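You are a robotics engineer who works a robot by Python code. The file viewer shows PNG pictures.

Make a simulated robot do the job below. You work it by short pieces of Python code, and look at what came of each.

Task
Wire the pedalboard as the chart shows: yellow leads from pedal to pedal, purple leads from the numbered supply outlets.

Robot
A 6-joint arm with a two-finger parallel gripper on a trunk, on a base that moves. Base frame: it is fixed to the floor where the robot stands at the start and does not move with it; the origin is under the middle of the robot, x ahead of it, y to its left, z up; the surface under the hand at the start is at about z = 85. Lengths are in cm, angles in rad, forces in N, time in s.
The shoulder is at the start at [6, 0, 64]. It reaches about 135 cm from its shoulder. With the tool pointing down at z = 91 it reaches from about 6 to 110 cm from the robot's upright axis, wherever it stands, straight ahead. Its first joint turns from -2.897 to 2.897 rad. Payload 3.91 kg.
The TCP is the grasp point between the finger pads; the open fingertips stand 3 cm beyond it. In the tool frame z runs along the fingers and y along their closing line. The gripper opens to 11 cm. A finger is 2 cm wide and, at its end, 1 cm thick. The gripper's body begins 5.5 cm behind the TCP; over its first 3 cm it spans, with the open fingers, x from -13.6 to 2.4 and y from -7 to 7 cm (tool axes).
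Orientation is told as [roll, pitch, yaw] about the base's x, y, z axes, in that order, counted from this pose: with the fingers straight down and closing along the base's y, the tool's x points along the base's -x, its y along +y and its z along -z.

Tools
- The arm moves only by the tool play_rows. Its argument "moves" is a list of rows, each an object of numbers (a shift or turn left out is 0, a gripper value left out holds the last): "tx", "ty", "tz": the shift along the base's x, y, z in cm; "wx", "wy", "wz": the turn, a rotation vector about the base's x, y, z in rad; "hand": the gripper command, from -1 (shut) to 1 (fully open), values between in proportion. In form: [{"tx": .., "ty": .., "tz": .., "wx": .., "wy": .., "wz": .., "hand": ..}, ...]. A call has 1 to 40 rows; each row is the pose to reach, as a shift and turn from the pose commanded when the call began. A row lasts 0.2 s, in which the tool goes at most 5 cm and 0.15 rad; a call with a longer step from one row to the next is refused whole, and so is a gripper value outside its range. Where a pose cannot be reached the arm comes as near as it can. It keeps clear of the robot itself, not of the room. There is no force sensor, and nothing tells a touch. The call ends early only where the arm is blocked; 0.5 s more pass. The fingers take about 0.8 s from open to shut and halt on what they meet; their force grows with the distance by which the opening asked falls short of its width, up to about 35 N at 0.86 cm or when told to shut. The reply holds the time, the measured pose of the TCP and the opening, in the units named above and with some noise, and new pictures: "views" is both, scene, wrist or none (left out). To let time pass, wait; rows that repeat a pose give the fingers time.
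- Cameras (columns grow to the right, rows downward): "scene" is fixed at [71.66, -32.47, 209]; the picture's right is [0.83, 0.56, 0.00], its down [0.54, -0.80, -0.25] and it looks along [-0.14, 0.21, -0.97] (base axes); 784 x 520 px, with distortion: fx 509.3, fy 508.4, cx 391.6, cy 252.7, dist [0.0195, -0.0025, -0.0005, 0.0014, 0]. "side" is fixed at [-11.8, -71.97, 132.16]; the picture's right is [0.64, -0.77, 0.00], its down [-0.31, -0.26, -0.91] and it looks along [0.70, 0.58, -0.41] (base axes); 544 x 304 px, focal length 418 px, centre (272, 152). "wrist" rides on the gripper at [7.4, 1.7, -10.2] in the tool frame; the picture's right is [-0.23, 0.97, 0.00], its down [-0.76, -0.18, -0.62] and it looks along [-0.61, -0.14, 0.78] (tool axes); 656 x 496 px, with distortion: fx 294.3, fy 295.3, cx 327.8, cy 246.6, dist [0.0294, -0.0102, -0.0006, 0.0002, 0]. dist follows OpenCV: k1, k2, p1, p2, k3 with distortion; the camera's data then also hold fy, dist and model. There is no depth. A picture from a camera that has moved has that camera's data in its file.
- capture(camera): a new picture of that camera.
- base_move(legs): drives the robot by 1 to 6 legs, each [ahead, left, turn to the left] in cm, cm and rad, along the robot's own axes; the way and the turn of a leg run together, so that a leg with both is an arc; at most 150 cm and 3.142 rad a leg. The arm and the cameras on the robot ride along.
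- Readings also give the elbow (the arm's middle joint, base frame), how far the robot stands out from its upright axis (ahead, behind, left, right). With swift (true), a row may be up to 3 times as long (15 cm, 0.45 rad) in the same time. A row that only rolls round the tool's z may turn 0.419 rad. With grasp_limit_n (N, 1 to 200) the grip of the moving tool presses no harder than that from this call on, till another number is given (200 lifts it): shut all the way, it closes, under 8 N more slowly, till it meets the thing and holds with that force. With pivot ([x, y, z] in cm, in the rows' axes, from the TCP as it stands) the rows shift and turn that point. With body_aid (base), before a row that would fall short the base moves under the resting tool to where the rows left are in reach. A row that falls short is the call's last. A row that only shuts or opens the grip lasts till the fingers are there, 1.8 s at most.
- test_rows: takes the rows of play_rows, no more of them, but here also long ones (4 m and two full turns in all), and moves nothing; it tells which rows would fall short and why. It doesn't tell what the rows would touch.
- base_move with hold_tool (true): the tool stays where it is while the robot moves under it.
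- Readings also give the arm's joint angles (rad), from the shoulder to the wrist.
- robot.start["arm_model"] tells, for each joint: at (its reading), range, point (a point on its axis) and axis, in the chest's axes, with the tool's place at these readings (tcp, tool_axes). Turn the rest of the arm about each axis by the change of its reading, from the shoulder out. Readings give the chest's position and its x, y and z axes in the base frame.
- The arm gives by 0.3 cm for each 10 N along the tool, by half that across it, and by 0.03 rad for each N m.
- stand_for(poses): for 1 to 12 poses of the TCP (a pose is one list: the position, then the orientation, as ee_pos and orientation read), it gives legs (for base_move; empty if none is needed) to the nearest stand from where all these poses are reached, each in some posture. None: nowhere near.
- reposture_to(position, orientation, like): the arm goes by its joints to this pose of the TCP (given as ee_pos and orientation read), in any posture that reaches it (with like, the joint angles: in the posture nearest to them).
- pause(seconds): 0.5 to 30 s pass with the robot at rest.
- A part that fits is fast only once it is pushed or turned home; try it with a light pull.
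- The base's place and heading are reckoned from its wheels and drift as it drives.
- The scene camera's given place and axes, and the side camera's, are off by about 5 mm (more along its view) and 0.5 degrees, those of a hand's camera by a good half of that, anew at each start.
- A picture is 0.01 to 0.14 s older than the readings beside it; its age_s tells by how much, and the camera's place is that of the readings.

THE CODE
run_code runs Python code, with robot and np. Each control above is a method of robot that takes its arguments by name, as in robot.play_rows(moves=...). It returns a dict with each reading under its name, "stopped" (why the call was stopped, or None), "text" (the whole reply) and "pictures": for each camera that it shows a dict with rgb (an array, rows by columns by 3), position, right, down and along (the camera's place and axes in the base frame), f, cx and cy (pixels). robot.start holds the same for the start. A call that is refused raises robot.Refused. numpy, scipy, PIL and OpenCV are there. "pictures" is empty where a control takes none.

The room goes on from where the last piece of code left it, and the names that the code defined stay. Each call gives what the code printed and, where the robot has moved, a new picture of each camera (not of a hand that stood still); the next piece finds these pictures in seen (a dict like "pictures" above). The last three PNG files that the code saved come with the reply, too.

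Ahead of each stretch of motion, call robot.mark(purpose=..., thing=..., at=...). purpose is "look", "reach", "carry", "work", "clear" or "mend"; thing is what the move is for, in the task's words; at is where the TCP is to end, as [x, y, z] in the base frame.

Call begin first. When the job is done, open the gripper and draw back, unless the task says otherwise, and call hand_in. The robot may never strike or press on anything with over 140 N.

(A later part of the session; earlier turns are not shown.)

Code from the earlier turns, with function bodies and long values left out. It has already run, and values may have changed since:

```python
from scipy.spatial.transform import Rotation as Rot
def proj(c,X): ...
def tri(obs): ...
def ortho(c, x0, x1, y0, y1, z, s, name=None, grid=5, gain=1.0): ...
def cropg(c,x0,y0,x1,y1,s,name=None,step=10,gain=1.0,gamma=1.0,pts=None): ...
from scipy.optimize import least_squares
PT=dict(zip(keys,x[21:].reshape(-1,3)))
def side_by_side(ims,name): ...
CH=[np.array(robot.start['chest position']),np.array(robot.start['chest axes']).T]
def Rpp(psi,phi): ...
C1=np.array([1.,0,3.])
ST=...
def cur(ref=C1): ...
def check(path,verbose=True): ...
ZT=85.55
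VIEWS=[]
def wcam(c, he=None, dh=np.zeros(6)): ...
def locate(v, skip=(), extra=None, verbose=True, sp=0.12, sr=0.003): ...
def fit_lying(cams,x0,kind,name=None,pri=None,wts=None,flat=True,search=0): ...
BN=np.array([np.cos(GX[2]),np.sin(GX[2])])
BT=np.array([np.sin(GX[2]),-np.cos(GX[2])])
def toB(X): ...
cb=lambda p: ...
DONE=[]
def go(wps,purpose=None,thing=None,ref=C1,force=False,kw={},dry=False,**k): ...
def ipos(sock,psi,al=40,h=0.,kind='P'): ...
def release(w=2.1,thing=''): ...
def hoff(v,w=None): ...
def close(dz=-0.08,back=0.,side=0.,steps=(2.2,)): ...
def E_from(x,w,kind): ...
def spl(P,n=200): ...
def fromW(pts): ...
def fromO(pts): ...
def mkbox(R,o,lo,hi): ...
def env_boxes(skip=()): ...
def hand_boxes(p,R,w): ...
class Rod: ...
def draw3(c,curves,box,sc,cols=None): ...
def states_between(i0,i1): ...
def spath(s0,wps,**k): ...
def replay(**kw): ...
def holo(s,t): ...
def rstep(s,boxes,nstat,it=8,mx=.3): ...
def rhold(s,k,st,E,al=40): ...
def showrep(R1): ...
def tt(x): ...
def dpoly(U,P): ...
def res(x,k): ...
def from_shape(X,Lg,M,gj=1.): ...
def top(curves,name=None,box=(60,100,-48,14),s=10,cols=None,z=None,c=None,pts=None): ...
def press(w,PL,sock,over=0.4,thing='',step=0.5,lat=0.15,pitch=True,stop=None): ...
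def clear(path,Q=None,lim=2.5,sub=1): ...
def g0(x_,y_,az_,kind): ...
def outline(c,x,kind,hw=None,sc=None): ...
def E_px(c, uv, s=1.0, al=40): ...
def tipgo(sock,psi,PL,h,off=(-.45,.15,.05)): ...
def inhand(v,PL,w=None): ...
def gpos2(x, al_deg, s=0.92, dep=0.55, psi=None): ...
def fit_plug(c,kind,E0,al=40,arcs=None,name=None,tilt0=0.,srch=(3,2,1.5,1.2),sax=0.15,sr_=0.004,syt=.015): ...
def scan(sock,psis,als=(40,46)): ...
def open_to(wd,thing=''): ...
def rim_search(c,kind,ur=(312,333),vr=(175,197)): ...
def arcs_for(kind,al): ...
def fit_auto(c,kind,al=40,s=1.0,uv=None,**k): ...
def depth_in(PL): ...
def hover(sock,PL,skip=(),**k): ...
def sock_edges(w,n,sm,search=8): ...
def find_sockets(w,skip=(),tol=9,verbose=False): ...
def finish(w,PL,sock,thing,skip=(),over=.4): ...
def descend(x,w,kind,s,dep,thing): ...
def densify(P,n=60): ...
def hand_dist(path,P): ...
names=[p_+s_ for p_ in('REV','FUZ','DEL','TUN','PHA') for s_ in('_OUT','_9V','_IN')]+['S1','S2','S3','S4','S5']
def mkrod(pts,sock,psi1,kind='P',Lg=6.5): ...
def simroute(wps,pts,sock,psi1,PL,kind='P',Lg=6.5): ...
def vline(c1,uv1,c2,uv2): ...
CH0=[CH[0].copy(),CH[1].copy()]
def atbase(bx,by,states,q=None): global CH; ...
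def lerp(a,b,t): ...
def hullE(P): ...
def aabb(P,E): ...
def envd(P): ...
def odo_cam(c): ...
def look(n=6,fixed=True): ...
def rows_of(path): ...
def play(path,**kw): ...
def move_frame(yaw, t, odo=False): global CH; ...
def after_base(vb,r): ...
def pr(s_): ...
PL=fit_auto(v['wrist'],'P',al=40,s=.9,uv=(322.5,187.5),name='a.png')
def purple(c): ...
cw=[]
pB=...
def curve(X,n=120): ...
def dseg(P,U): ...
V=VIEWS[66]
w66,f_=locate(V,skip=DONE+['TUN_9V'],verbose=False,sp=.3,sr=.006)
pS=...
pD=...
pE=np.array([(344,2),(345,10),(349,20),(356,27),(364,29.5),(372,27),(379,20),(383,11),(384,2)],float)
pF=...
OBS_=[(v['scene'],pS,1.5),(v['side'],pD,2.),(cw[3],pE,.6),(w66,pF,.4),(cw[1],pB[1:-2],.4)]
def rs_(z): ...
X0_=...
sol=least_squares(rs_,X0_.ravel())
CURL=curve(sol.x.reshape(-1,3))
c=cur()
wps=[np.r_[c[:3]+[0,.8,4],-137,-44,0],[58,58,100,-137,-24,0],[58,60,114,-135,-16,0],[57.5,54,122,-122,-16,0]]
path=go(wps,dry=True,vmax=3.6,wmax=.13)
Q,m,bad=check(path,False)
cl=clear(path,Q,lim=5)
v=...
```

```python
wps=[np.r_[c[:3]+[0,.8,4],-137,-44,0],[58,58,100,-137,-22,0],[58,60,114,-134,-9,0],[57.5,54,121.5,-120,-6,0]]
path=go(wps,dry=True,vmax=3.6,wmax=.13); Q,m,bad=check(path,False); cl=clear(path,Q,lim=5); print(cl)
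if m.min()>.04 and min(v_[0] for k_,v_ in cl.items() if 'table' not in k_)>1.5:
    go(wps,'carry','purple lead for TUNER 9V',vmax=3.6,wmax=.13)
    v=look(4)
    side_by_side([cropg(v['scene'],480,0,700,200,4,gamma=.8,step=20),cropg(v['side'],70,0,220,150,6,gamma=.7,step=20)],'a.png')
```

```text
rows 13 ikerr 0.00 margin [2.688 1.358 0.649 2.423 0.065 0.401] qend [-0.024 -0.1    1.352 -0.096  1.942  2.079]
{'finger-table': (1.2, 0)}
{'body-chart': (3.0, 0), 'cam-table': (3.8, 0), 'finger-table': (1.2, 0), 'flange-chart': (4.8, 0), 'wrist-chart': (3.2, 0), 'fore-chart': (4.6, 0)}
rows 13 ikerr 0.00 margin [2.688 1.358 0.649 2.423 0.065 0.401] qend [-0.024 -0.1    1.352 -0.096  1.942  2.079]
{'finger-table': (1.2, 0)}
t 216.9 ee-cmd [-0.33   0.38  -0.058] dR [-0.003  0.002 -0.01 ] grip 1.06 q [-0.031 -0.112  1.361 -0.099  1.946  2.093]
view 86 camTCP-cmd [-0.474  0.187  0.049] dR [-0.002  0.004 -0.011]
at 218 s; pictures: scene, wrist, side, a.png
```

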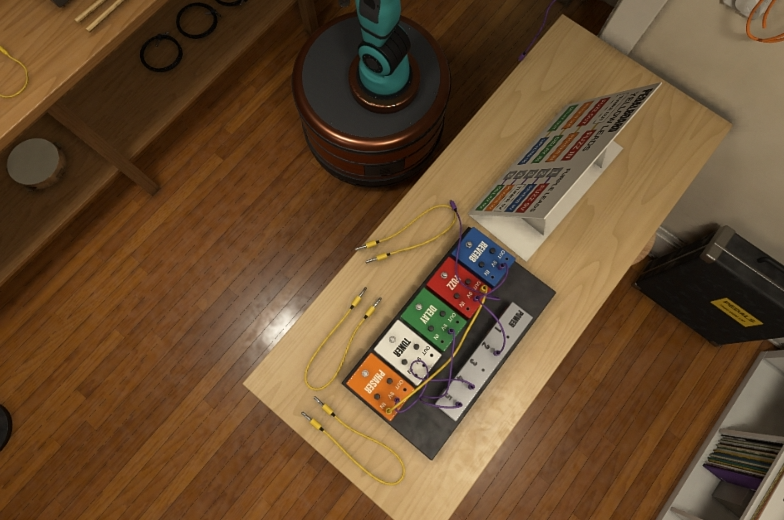

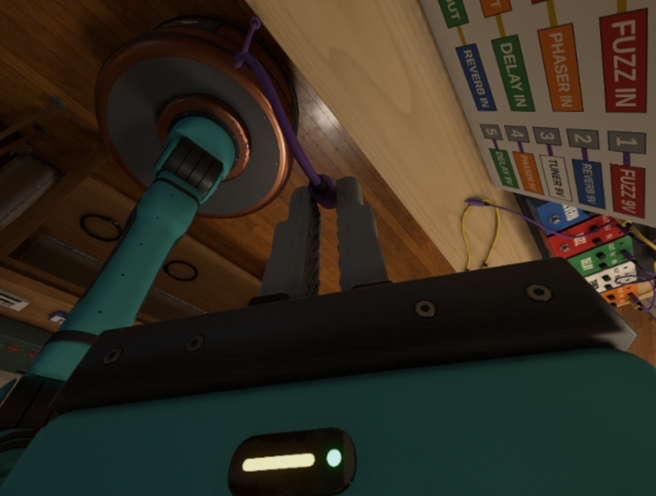

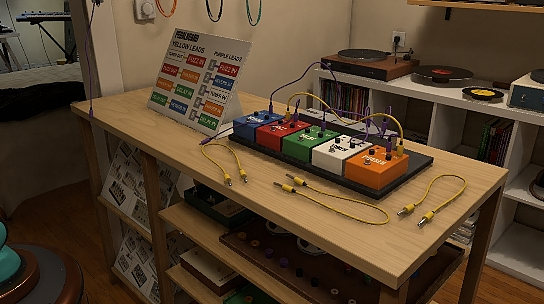

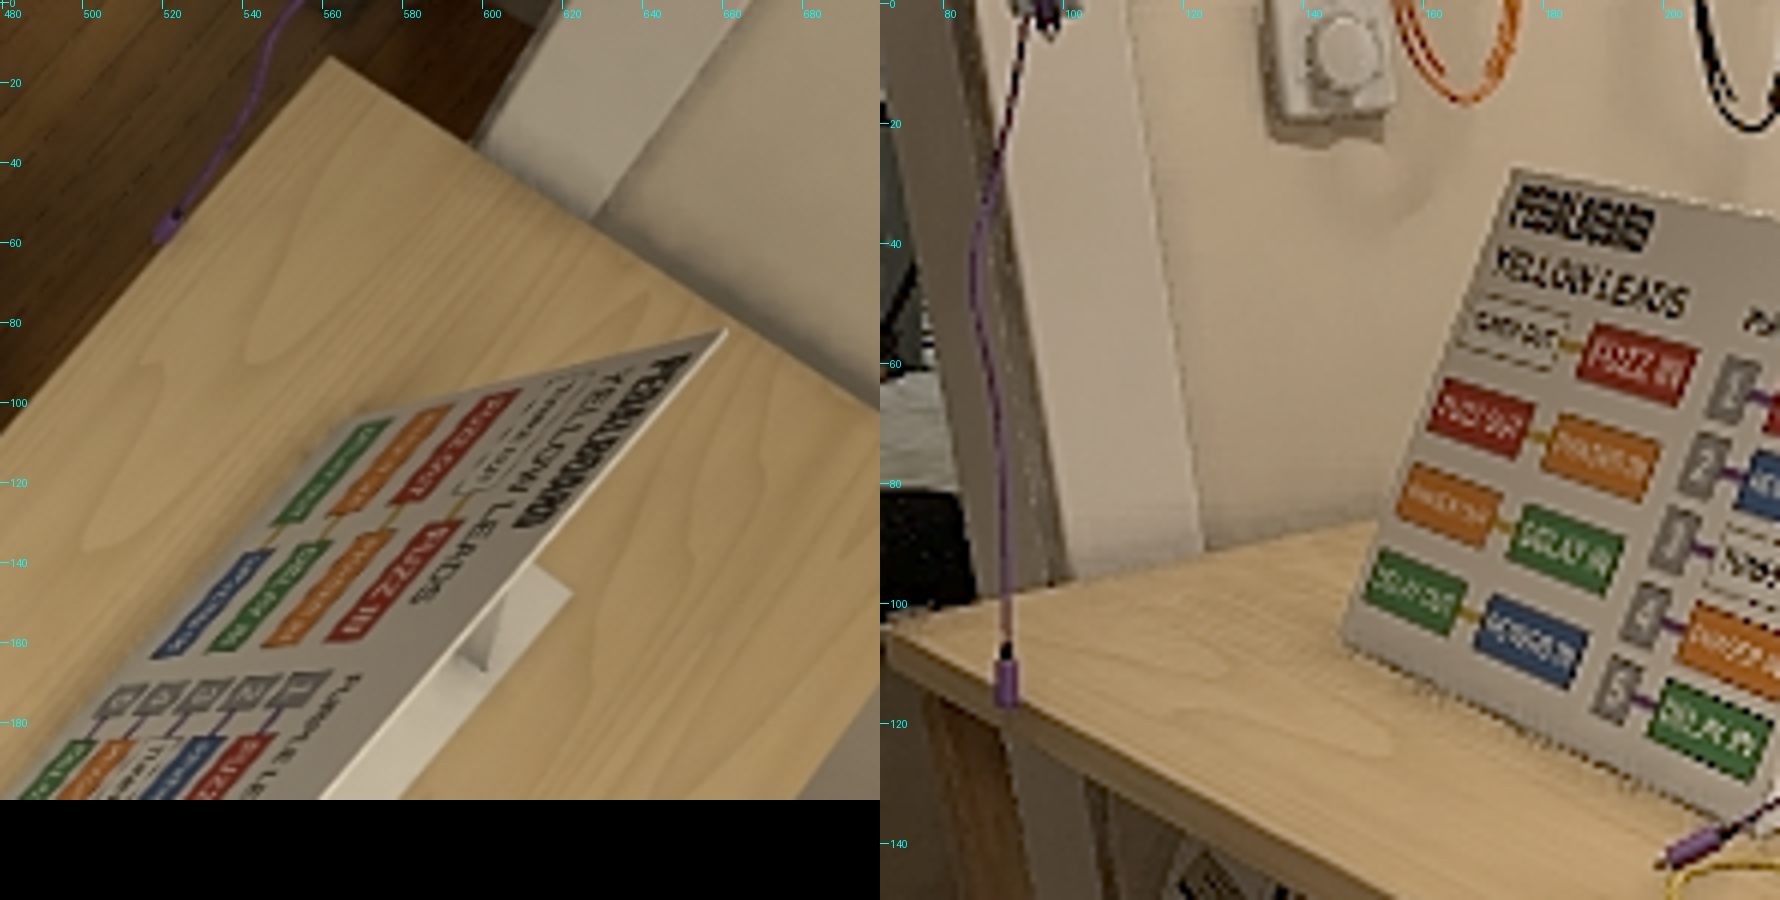

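```python
v=look(4)
side_by_side([cropg(v['scene'],505,40,540,75,16,gamma=.7,step=5),cropg(v['side'],75,95,110,130,16,gamma=.7,step=5),cropg(v['wrist'],235,5,275,45,14,gamma=.6,step=5)],'a.png')
def atbase(bx,by,states):
    global CH
    keep=CH; CH=[CH0[0]+[bx,by,0],CH0[1]]
    for s_ in states: pr(s_)
    CH=keep
for by in(5,12,18):
    print(by); atbase(2,by,[ipos('S1',50,42),ipos('S1',60,42),ipos('S3',42,42),ipos('S3',42,42,h=2.2),ipos('TUN_9V',-184.5,42),[60,12.7,86,140,-22,2.6],[49,-8,85.3,-135,-48,3],ipos('REV_IN',-175,42)])
```

```text
view 87 camTCP-cmd [-0.474  0.187  0.049] dR [-0.002  0.004 -0.011]
5
[87.9 -9.6 93.4 50.  42.   1.1] q [ 0.02  0.57  1.11 -0.59  1.91 -0.97] marg 0.09 err 0.0 {'copper-board': 3.8, 'finger-supply': 0.4, 'finger-plugs': 3.0, 'fore-chart': 2.6}
[88.  -9.6 93.4 60.  42.   1.1] q [ 0.    0.52  1.19 -0.64  1.8  -1.08] marg 0.21 err 0.0 {'copper-board': 3.0, 'finger-supply': 0.4, 'finger-plugs': 3.3, 'fore-chart': 1.3}
[ 87.1 -19.   93.4  42.   42.    1.1] q [ 0.14  0.6   1.05 -0.58  1.94 -0.96] marg 0.06 err 0.0 {'copper-supply': 3.9, 'finger-supply': 0.4, 'finger-plugs': 0.4}
[ 87.1 -19.   95.6  42.   42.    1.1] q [ 0.14  0.61  1.01 -0.59  1.98 -0.99] marg 0.03 err 0.0 {'finger-supply': 2.6, 'finger-plugs': 0.9}
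[  76.3  -25.6   93.4 -184.5   42.     1.1] q [0.51 0.03 1.86 0.5  0.62 2.39] marg 0.61 err 0.0 {'body-knobs': 3.4, 'copper-pedals': 2.1, 'copper-knobs': 3.2, 'finger-pedals': 0.4, 'finger-knobs': 0.8}
[ 60.   12.7  86.  140.  -22.    2.6] q [-0.05  0.01  1.92  0.26  1.5  -2.45] marg 0.51 err 0.0 {'body-chart': 1.3, 'cam-pedals': 3.1, 'cam-knobs': 1.6, 'finger-table': 0.8, 'finger-chart': 2.2, 'flange-chart': 3.9, 'wrist-chart': 2.7}
[  49.    -8.    85.3 -135.   -48.     3. ] q [ 0.02 -0.04  2.1  -0.57  1.71  2.44] marg 0.30 err 0.0 {'cam-table': 2.8, 'cam-board': 3.0, 'cam-pedals': 3.6, 'finger-table': 0.1, 'wrist-chart': 3.7}
[  78.4    0.8   93.4 -175.    42.     1.1] q [ 0.1  -0.06  1.96  0.25  0.53  2.78] marg 0.22 err 0.0 {'body-knobs': 4.0, 'copper-pedals': 1.4, 'copper-knobs': 2.3, 'finger-pedals': 0.4, 'finger-knobs': 0.7, 'finger-plugs': 0.6}
12
[87.9 -9.6 93.4 50.  42.   1.1] q [ 0.1   0.58  1.1  -0.62  1.87 -1.04] marg 0.13 err 0.0 {'copper-board': 3.8, 'finger-supply': 0.4, 'finger-plugs': 3.0, 'fore-chart': 1.1}
[88.  -9.6 93.4 60.  42.   1.1] q [ 0.08  0.53  1.18 -0.66  1.75 -1.15] marg 0.25 err 0.0 {'copper-board': 3.0, 'finger-supply': 0.4, 'finger-plugs': 3.3, 'fore-chart': -0.0}
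[ 87.1 -19.   93.4  42.   42.    1.1] q [ 0.22  0.63  1.   -0.62  1.92 -1.04] marg 0.09 err 0.0 {'copper-supply': 3.9, 'finger-supply': 0.4, 'finger-plugs': 0.4}
[ 87.1 -19.   95.6  42.   42.    1.1] q [ 0.22  0.63  0.96 -0.63  1.95 -1.07] marg 0.05 err 0.0 {'finger-supply': 2.6, 'finger-plugs': 0.9}
[  76.3  -25.6   93.4 -184.5   42.     1.1] q [0.61 0.09 1.79 0.57 0.68 2.27] marg 0.73 err 0.0 {'body-knobs': 3.4, 'copper-pedals': 2.1, 'copper-knobs': 3.2, 'finger-pedals': 0.4, 'finger-knobs': 0.8}
[ 60.   12.7  86.  140.  -22.    2.6] q [ 0.07  0.01  1.92  0.22  1.53 -2.56] marg 0.44 err 0.0 {'body-chart': 1.3, 'cam-pedals': 3.1, 'cam-knobs': 1.6, 'finger-table': 0.8, 'finger-chart': 2.2, 'flange-chart': 3.9, 'wrist-chart': 2.7}
[  49.    -8.    85.3 -135.   -48.     3. ] q [ 0.15 -0.03  2.08 -0.64  1.65  2.35] marg 0.36 err 0.0 {'cam-table': 2.8, 'cam-board': 3.0, 'cam-pedals': 3.6, 'finger-table': 0.1, 'wrist-chart': 3.7}
[  78.4    0.8   93.4 -175.    42.     1.1] q [ 0.23 -0.04  1.94  0.4   0.57  2.56] marg 0.44 err 0.0 {'body-knobs': 4.0, 'copper-pedals': 1.4, 'copper-knobs': 2.3, 'finger-pedals': 0.4, 'finger-knobs': 0.7, 'finger-plugs': 0.6}
18
[87.9 -9.6 93.4 50.  42.   1.1] q [ 0.16  0.59  1.07 -0.64  1.85 -1.1 ] marg 0.16 err 0.0 {'copper-board': 3.8, 'finger-supply': 0.4, 'finger-plugs': 3.0, 'fore-chart': -0.4}
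[88.  -9.6 93.4 60.  42.   1.1] q [ 0.15  0.54  1.16 -0.68  1.72 -1.21] marg 0.29 err 0.0 {'copper-board': 3.0, 'finger-supply': 0.4, 'finger-plugs': 3.3, 'fore-chart': -1.3}
[ 87.1 -19.   93.4  42.   42.    1.1] q [ 0.28  0.67  0.95 -0.64  1.9  -1.11] marg 0.11 err 0.0 {'copper-supply': 3.9, 'finger-supply': 0.4, 'finger-plugs': 0.4}
[ 87.1 -19.   95.6  42.   42.    1.1] q [ 0.28  0.67  0.9  -0.65  1.94 -1.14] marg 0.07 err 0.0 {'finger-supply': 2.6, 'finger-plugs': 0.9}
[  76.3  -25.6   93.4 -184.5   42.     1.1] q [0.68 0.15 1.72 0.61 0.73 2.19] marg 0.81 err 0.0 {'body-knobs': 3.4, 'copper-pedals': 2.1, 'copper-knobs': 3.2, 'finger-pedals': 0.4, 'finger-knobs': 0.8}
[ 60.   12.7  86.  140.  -22.    2.6] q [ 0.18  0.03  1.9   0.19  1.55 -2.66] marg 0.35 err 0.0 {'body-chart': 1.3, 'cam-pedals': 3.1, 'cam-knobs': 1.6, 'finger-table': 0.8, 'finger-chart': 2.2, 'flange-chart': 3.9, 'wrist-chart': 2.7}
[  49.    -8.    85.3 -135.   -48.     3. ] q [ 0.26 -0.01  2.06 -0.7   1.59  2.27] marg 0.42 err 0.0 {'cam-table': 2.8, 'cam-board': 3.0, 'cam-pedals': 3.6, 'finger-table': 0.1, 'wrist-chart': 3.7}
[  78.4    0.8   93.4 -175.    42.     1.1] q [ 0.33 -0.01  1.91  0.49  0.61  2.41] marg 0.59 err 0.0 {'body-knobs': 4.0, 'copper-pedals': 1.4, 'copper-knobs': 2.3, 'finger-pedals': 0.4, 'finger-knobs': 0.7, 'finger-plugs': 0.6}
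at 218 s; pictures: a.png
```

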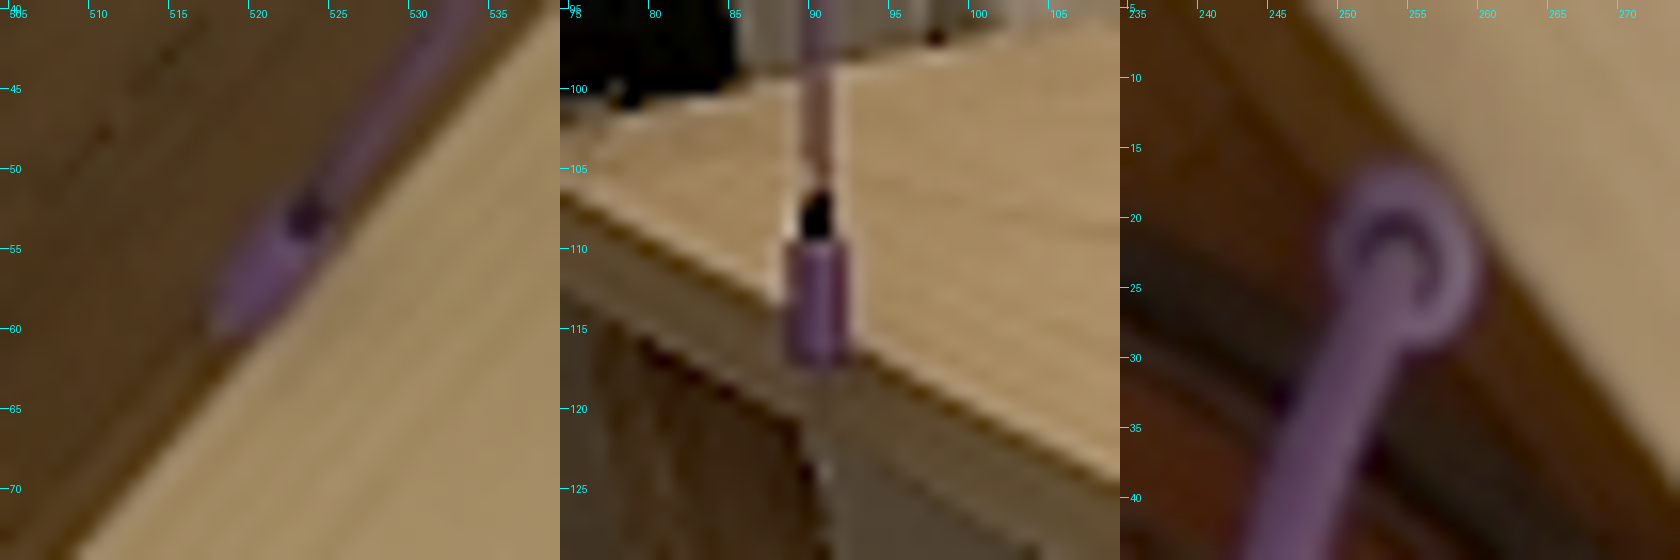

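```python
path=go([[57,53.5,125,-114,-4,0],[58,52,126.5,-105,-3,0]],dry=True); Q,m,bad=check(path,False)
if m.min()>.02:
    go([[57,53.5,125,-114,-4,0],[58,52,126.5,-105,-3,0]],'carry','purple lead to TUNER 9V',vmax=2.5)
    v=look(3)
    side_by_side([cropg(v['scene'],480,0,600,100,6,gamma=.8,step=20),cropg(v['side'],70,50,150,130,8,gamma=.7,step=20)],'a.png')
```

```text
rows 4 ikerr 0.01 margin [2.824 1.369 1.176 2.776 0.005 0.961] qend [ 0.038 -0.061  1.21  -0.056  2.002  1.764]
{}
at 218 s; pictures: none, as the robot has not moved
```

```python
wps=[[57.5,53,125,-135,14,0]]
path=go(wps,dry=True); Q,m,bad=check(path,False)
if m.min()>.03:
    go(wps,'carry','purple lead to TUNER 9V',vmax=2.5)
    vb0=look(3)
    print(tri([(vb0['scene'],(521,57)),(vb0['side'],(90.5,113))]) if False else '')
    side_by_side([cropg(vb0['scene'],480,0,600,100,6,gamma=.8,step=20),cropg(vb0['side'],70,50,150,130,8,gamma=.7,step=20)],'a.png')
```

```text
rows 5 ikerr 0.00 margin [2.73  1.303 1.207 2.663 0.075 0.726] qend [ 0.132 -0.163  1.359  0.199  1.792  2.276]
{}
rows 5 ikerr 0.00 margin [2.73  1.303 1.207 2.663 0.075 0.726] qend [ 0.132 -0.163  1.359  0.199  1.792  2.276]
{}
t 219.4 ee-cmd [-0.281  0.329 -0.069] dR [-0.     0.004 -0.004] grip 1.06 q [ 0.126 -0.175  1.367  0.197  1.796  2.285]
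view 88 camTCP-cmd [-0.327  0.265  0.009] dR [-0.001  0.003 -0.003]
at 222 s; pictures: scene, wrist, side, a.png
```

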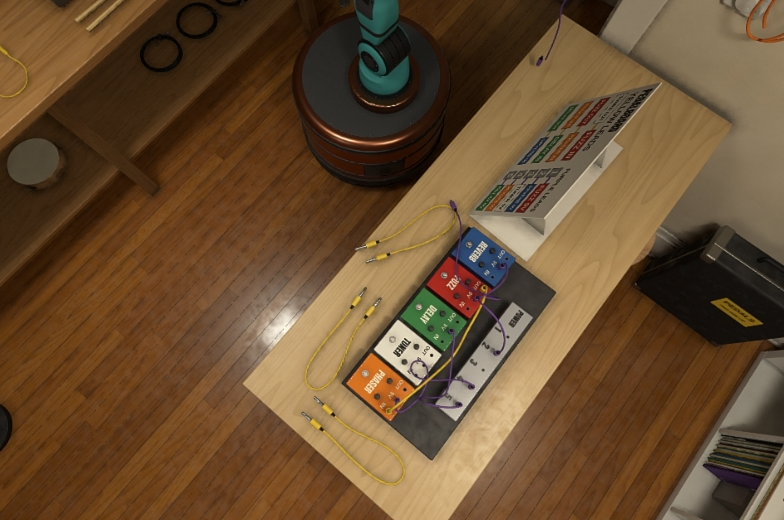

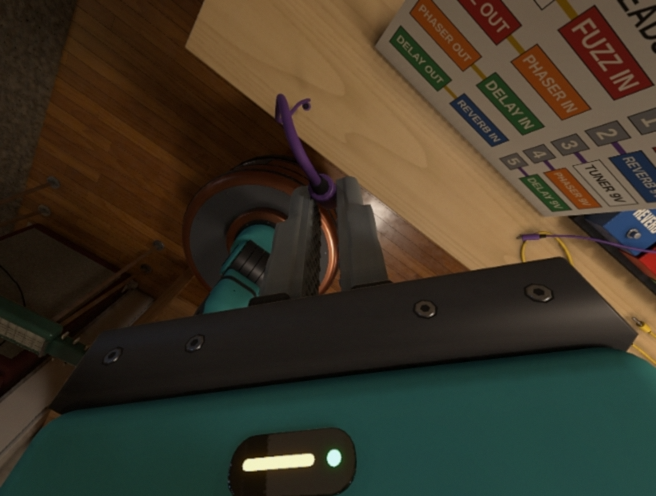

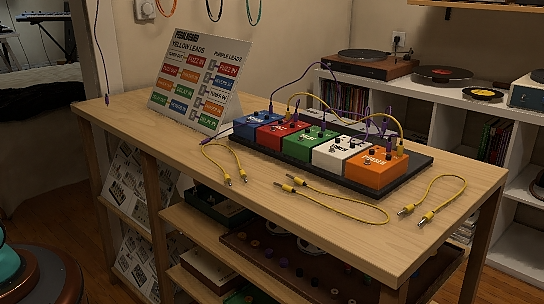

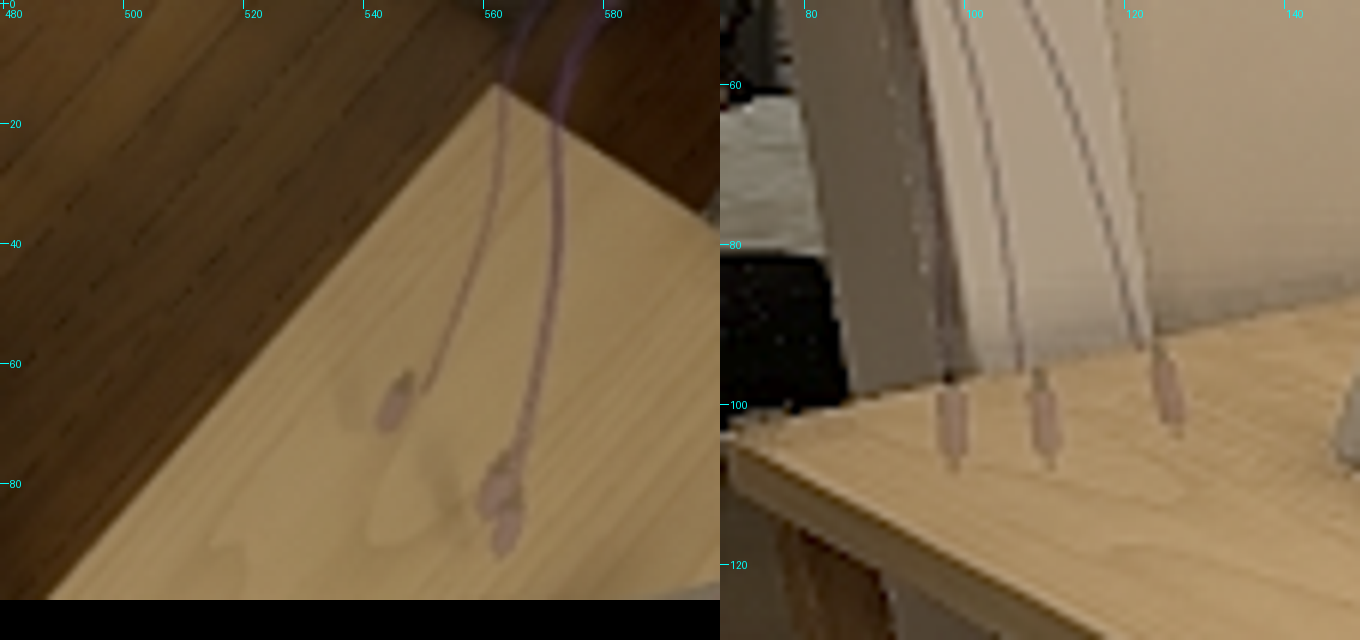

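```python
go([[52,49,127.5,-143,19,0]],'carry','purple lead to TUNER 9V',vmax=2.0)
vb0=look(3,False)
robot.mark(purpose='carry',thing='purple lead to TUNER 9V',at=[float(t) for t in ST['p']+[4.7,-50.5,0]])
r1=robot.base_move(legs=[[5.1,-50.5,0.008]]); print(r1['text'])
after_base(vb0,r1)
v=look(8); w=wcam(v['wrist'])
cropg(v['wrist'],300,0,656,330,4,'a.png',gamma=.8,step=20,pts=proj(w,[PT[n] for n in names]))
```

```text
rows 6 ikerr 0.01 margin [2.584 1.215 1.17  2.591 0.216 0.705] qend [ 0.278 -0.252  1.396  0.271  1.787  2.297]
{}
t 223.7 ee-cmd [-0.385  0.207 -0.051] dR [-0.     0.005 -0.004] grip 1.06 q [ 0.276 -0.26   1.4    0.271  1.794  2.302]
view 89 camTCP-cmd [-0.424  0.112  0.179] dR [ 0.003  0.007 -0.002]
clock: 227.5
ee_pos: [55.28, -2.26, 130.08]
orientation: [-0.003, 0.327, -2.499]
grip_width: 1.06
joint angles: [0.276, -0.26, 0.0, 1.4, 0.269, 1.794, 2.304]
elbow: [3.75, 7.18, 122.22]
robot x, y, heading: [8.27, 4.55, -0.006]
stands out: [53.1, 30.5, 30.5, 30.5]
chest position: [14.43, 3.91, 63.88]
chest axes: [[1.0, -0.006, -0.0014], [0.006, 1.0, -0.0002], [0.0015, 0.0002, 1.0]]
turn [0.    0.    0.002] dz 0.0018444554520158363
chest [14.339  3.954 63.91 ] [14.43  3.91 63.88]
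view 90 camTCP-cmd [-0.414  0.101  0.181] dR [ 0.003  0.007 -0.002]
at 231 s; pictures: scene, wrist, side, a.png
```

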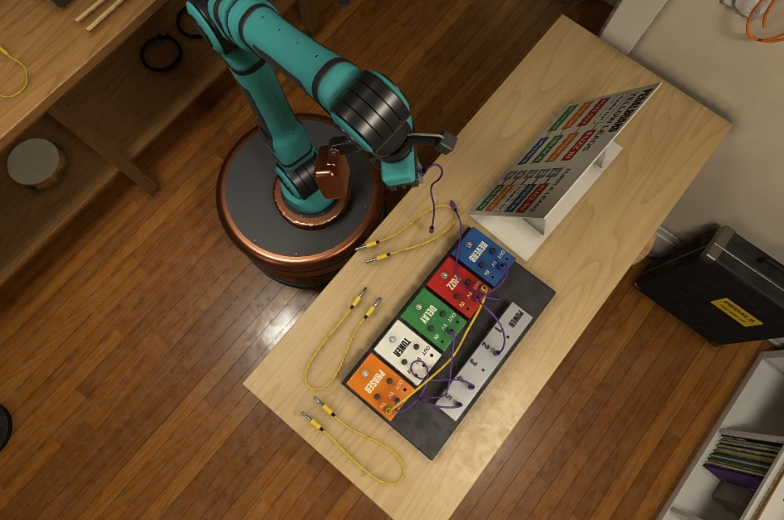

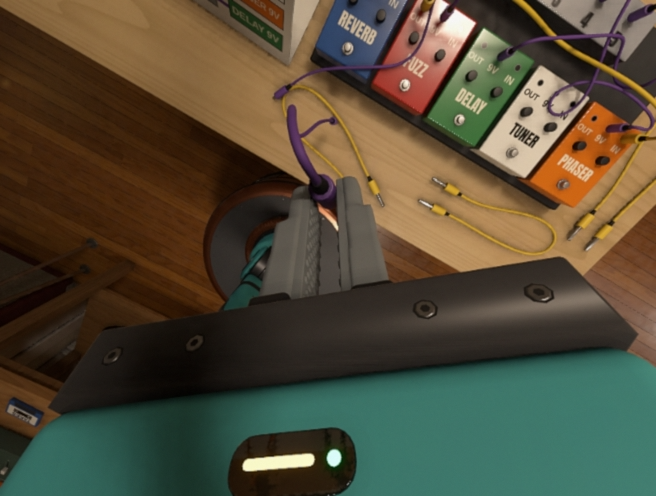

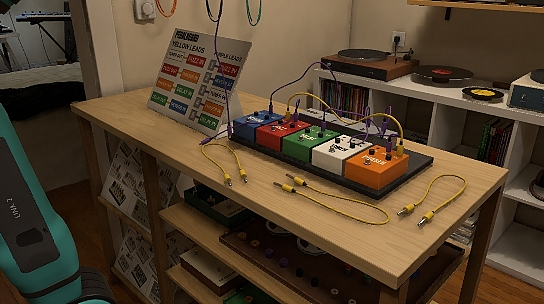

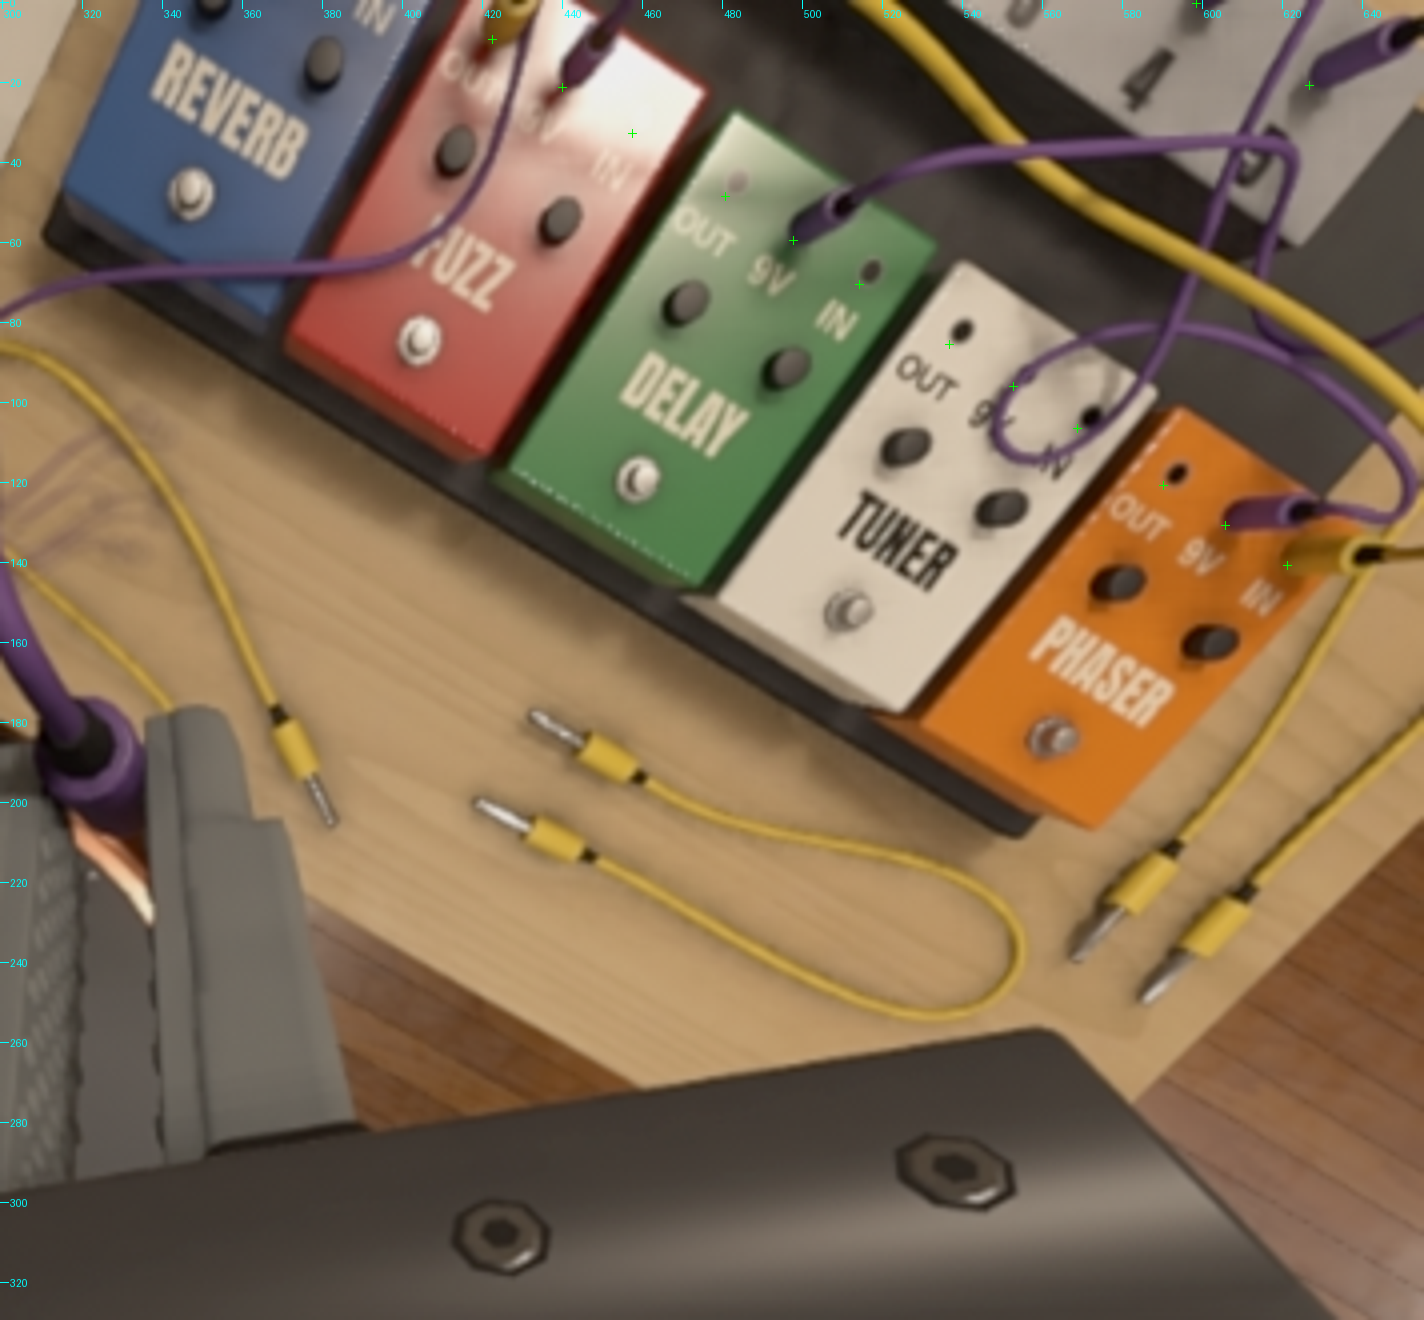

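```python
def fix_odo(v,obs,syaw=.004):
    w=wcam(v['wrist']); X=np.array([PT[k] for k in obs]); U=np.array(list(obs.values()),float); o=w['position']*[1,1,0]
    def res(z):
        Rz=Rot.from_euler('z',z[2]).as_matrix(); Xr=(X-o-[z[0],z[1],0])@Rz+o-[0,0,z[3]]
        return np.r_[((proj(w,Xr)-U)/.3).ravel(),z[2]/syaw,z[3]/.15]
    s=least_squares(res,np.zeros(4),x_scale=[.1,.1,.003,.1]); z=s.x; print('odo fix',z,(s.fun[:-2]*.3).round(1))
    Rz=Rot.from_euler('z',z[2]).as_matrix(); move_frame(z[2],o+np.r_[z[:2],0]-Rz@o,odo=True)
fix_odo(v,{'DEL_OUT':(483.4,44.9),'DEL_IN':(517.2,67.1),'TUN_OUT':(539.8,82.1),'TUN_IN':(572.3,103.5),'PHA_OUT':(593.8,117.6)})
print(cur(),CH[0])
v=look(3)
side_by_side([cropg(VIEWS[69]['side'],135,20,260,145,5,step=20),cropg(v['side'],135,20,260,145,5,step=20)],'a.png')
side_by_side([cropg(VIEWS[69]['scene'],460,70,680,270,4,step=20),cropg(v['scene'],460,70,680,270,4,step=20)],'b.png')
```

```text
odo fix [-0.443  0.07  -0.001 -0.116] [ 0.2  0.  -0.   0.1  0.   0.  -0.2 -0.2  0.  -0. ]
[  56.731   -1.26   127.5   -142.948   19.       0.   ] [13.902  4.076 63.91 ]
view 91 camTCP-cmd [-0.424  0.111  0.181] dR [ 0.003  0.007 -0.002]
at 231 s; pictures: a.png, b.png
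```

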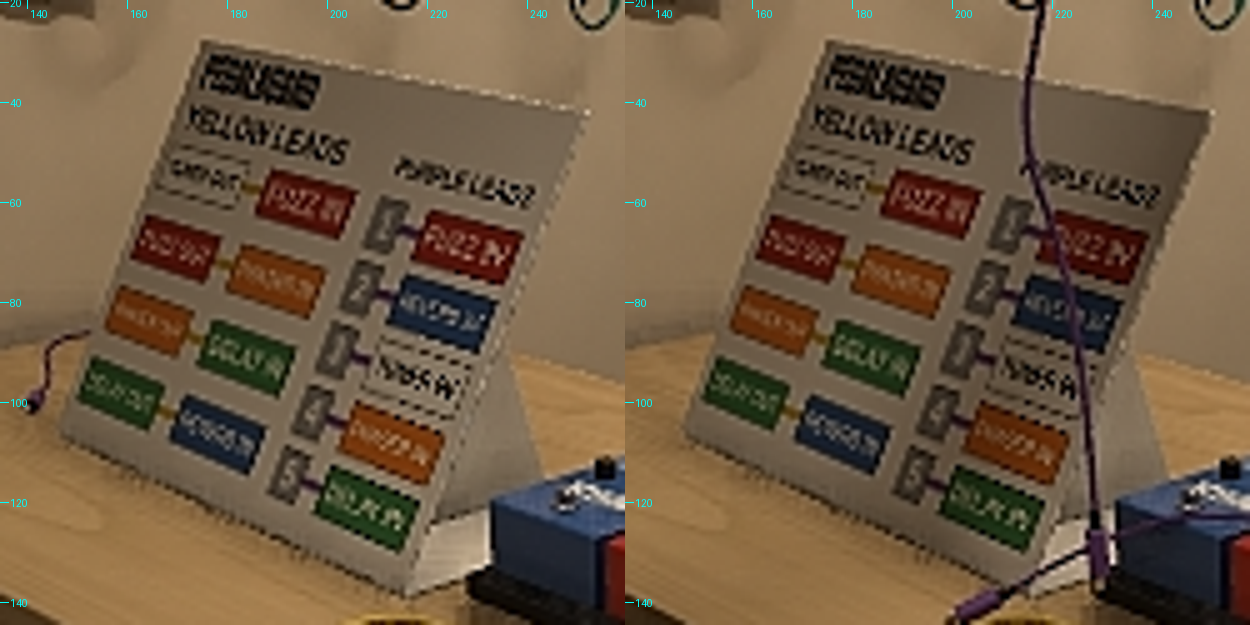

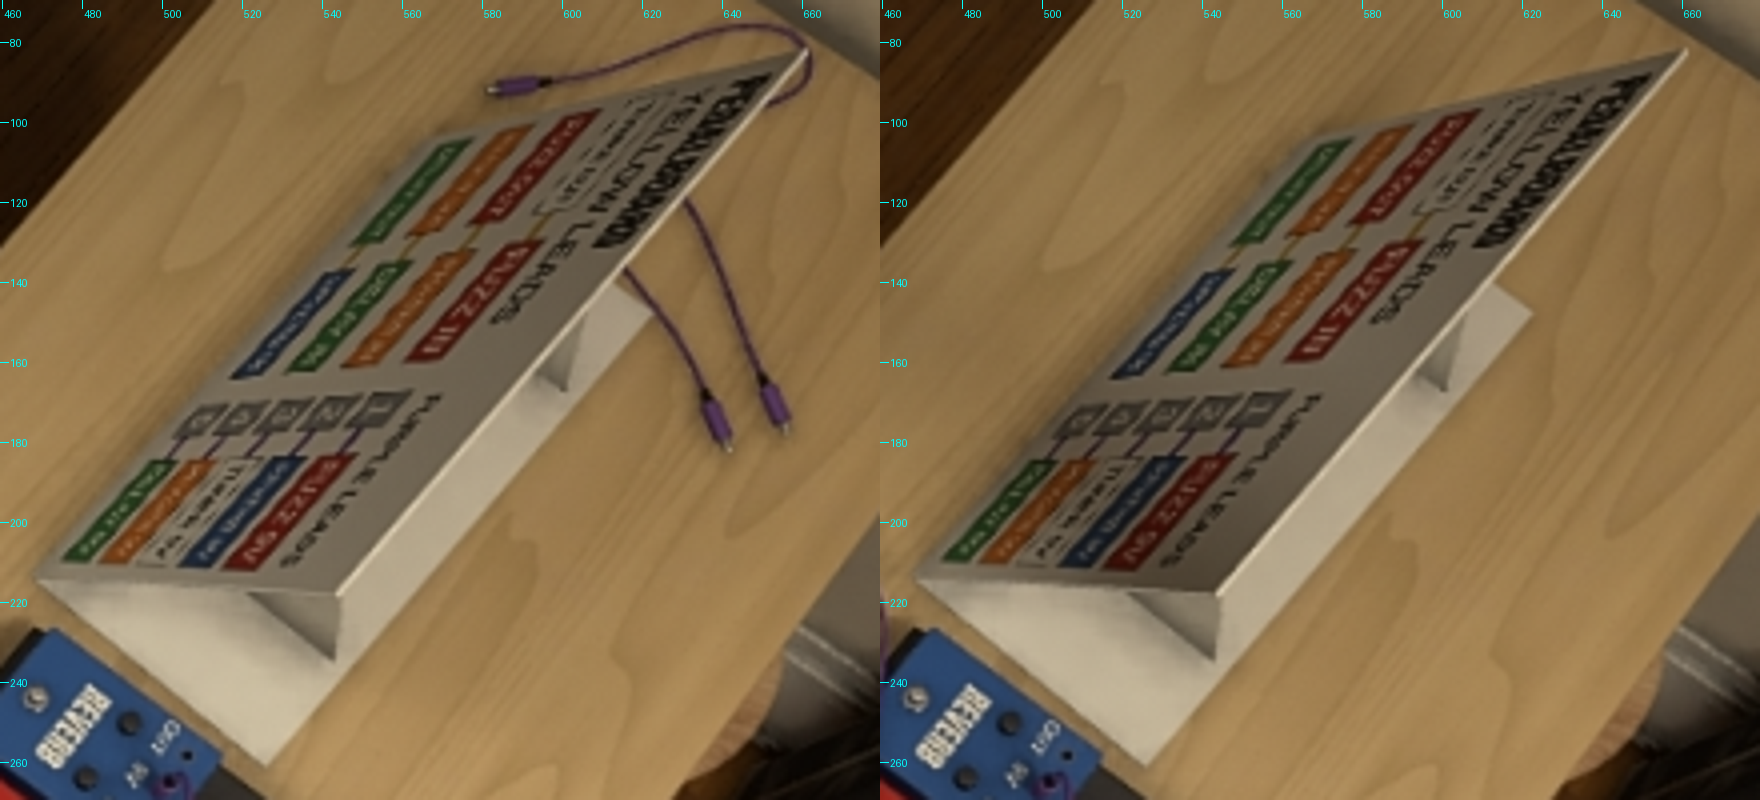

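```python
def bn(sock,n,t,h=0): return PT[sock]+np.r_[n*BN+t*BT,h]
def tipat(X,psi,PL,dphi=0,off=(-.45,.15,.05)):
    al=PL['al']+PL['tilt']+dphi; R=Rpp(psi,al); return np.r_[X-np.array(off)-R@PL['tip']+R@C1,psi,al,0]
e=tipat(bn('TUN_9V',-2.5,0,1.3),-184.5,PL,-8); print(e)
wps=[[58.5,-8,123.5,-146,20,0],[59.5,-21,117,-155,25,0],[61.5,-31,107.5,-168,31,0],[68,-28,100,-180,34,0],e]
path=go(wps,dry=True,vmax=3.0,wmax=.13); Q,m,bad=check(path,False)
if m.min()>.03:
    go(wps,'carry','purple lead to TUNER 9V',vmax=3.0,wmax=.13)
    v,w,PL=hover('TUN_9V',PL)
    side_by_side([ortho(v['scene'],42,95,-45,20,ZT+1,14,gain=1.15),cropg(v['side'],220,60,400,200,6,gamma=.8,step=20)],'b.png')
```

```text
[  74.641  -25.567   95.185 -184.5     34.095    0.   ]
rows 21 ikerr 0.00 margin [2.044 1.218 0.675 2.382 0.23  0.512] qend [ 0.541 -0.064  1.89   0.359  0.805  2.49 ]
{'finger-knobs': (1.0, 20), 'finger-pedals': (2.4, 20)}
rows 21 ikerr 0.00 margin [2.044 1.218 0.675 2.382 0.23  0.512] qend [ 0.541 -0.064  1.89   0.359  0.805  2.49 ]
{'finger-knobs': (1.0, 20), 'finger-pedals': (2.4, 20)}
t 236.0 ee-cmd [-0.35   0.325 -0.148] dR [ 0.01   0.002 -0.005] grip 1.06 q [ 0.545 -0.077  1.901  0.365  0.812  2.492]
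view 92 camTCP-cmd [-0.389  0.137 -0.285] dR [ 0.01   0.003 -0.004]
E [ 1.358 -0.046  1.861] axial 0.03 tilt 1.8 ytilt 0.4 tip [-0.975 -0.018  4.47 ] {'front': (21, 0.09), 'rear': (47, 0.36), 'base': (29, 0.16)}
start [319.95  186.314] corner ahead of rear face 1.10, axis above corner 0.49
dh [-0.001  0.249  0.318  0.001  0.     0.004] {'DEL_OUT': [-0.1, 0.0], 'DEL_IN': [0.0, -0.0], 'TUN_OUT': [-0.0, -0.0], 'PHA_OUT': [0.0, -0.0], 'S1': [-0.0, 0.0]}
tip-socket [-2.419  0.482  1.248] axis [-0.138  0.014 -0.99 ] hand-cmd at tip [-0.404  0.433  0.026]
at 236 s; pictures: scene, wrist, side, a.png, b.png
```

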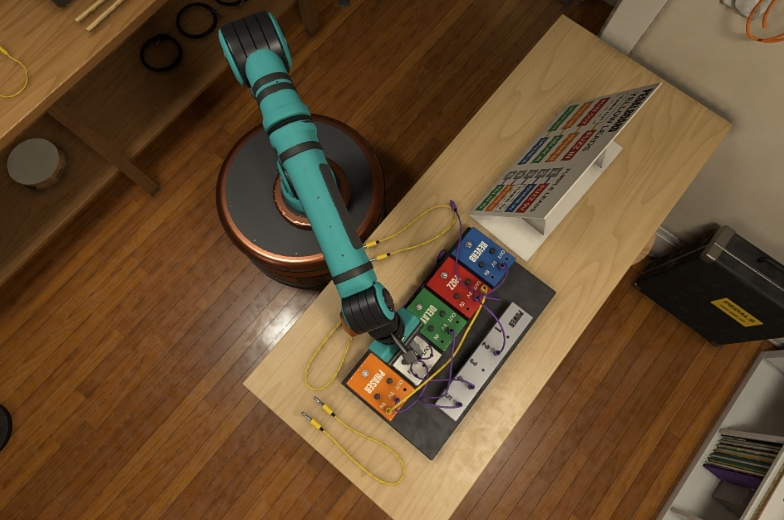

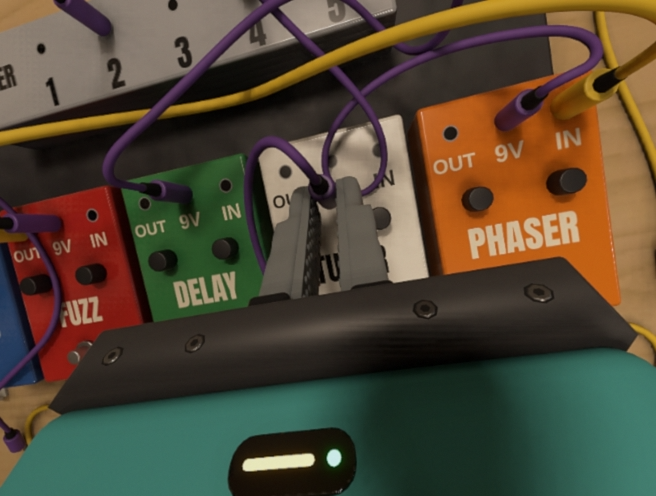

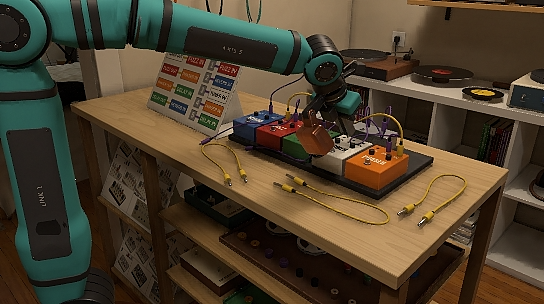

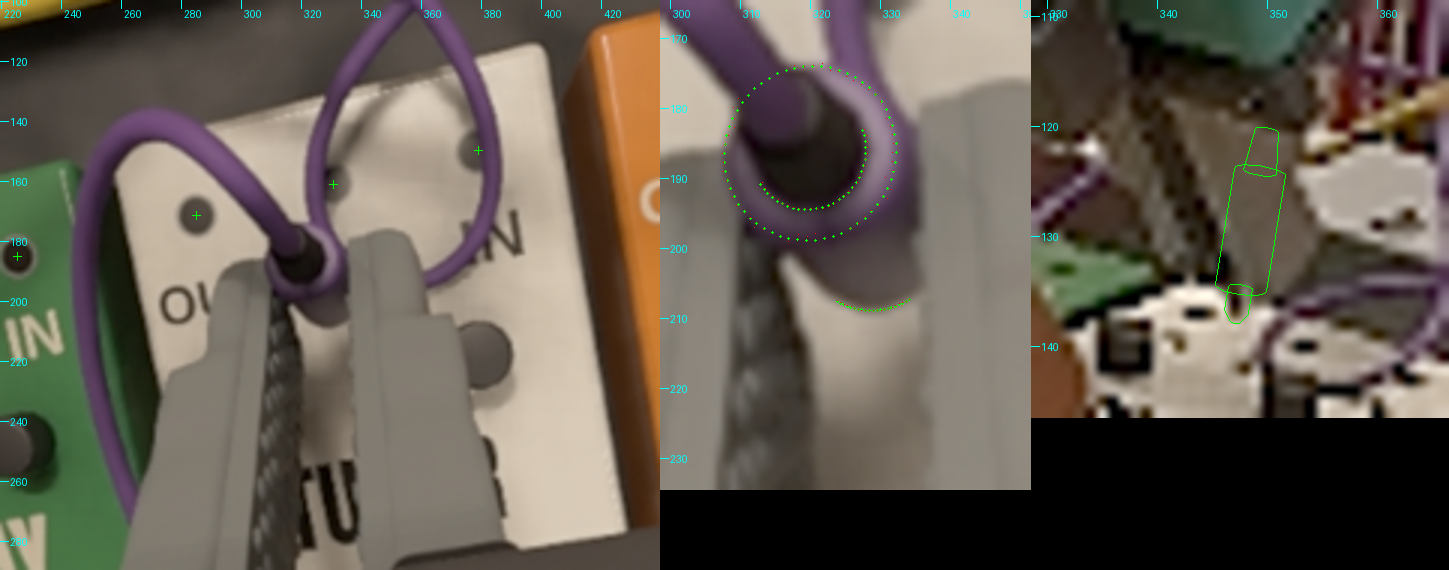

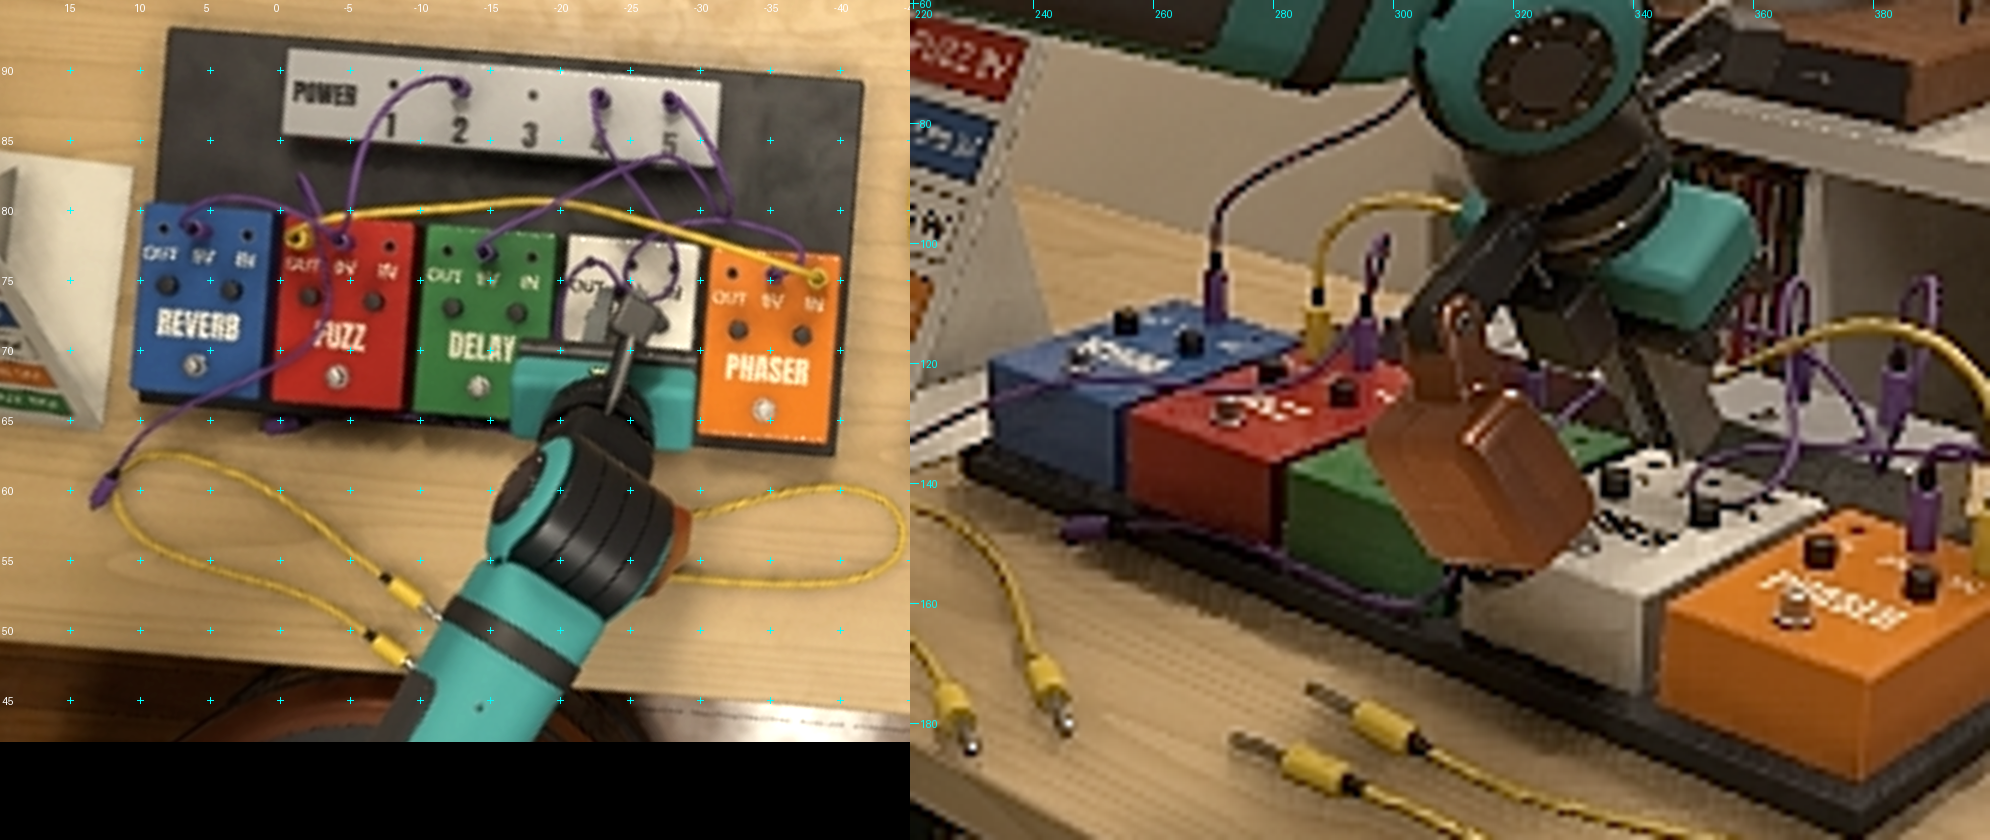

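```python
ortho(v['scene'],56,76,-24,8,ZT+1.2,50,'a.png',gain=1.5,grid=2)
cropg(v['side'],235,125,335,175,16,'b.png',gamma=.6,step=10)
xt=fit_lying([v['scene'],v['side']],np.r_[64.6,-.2,86.2,100,-10],'P','c.png',flat=False); print(toB(xt[:3]))
```

```text
plug [ 64.814  -0.24   86.249  99.617 -13.209]
[-12.968 -14.605  86.249]
at 236 s; pictures: a.png, b.png, c.png
```

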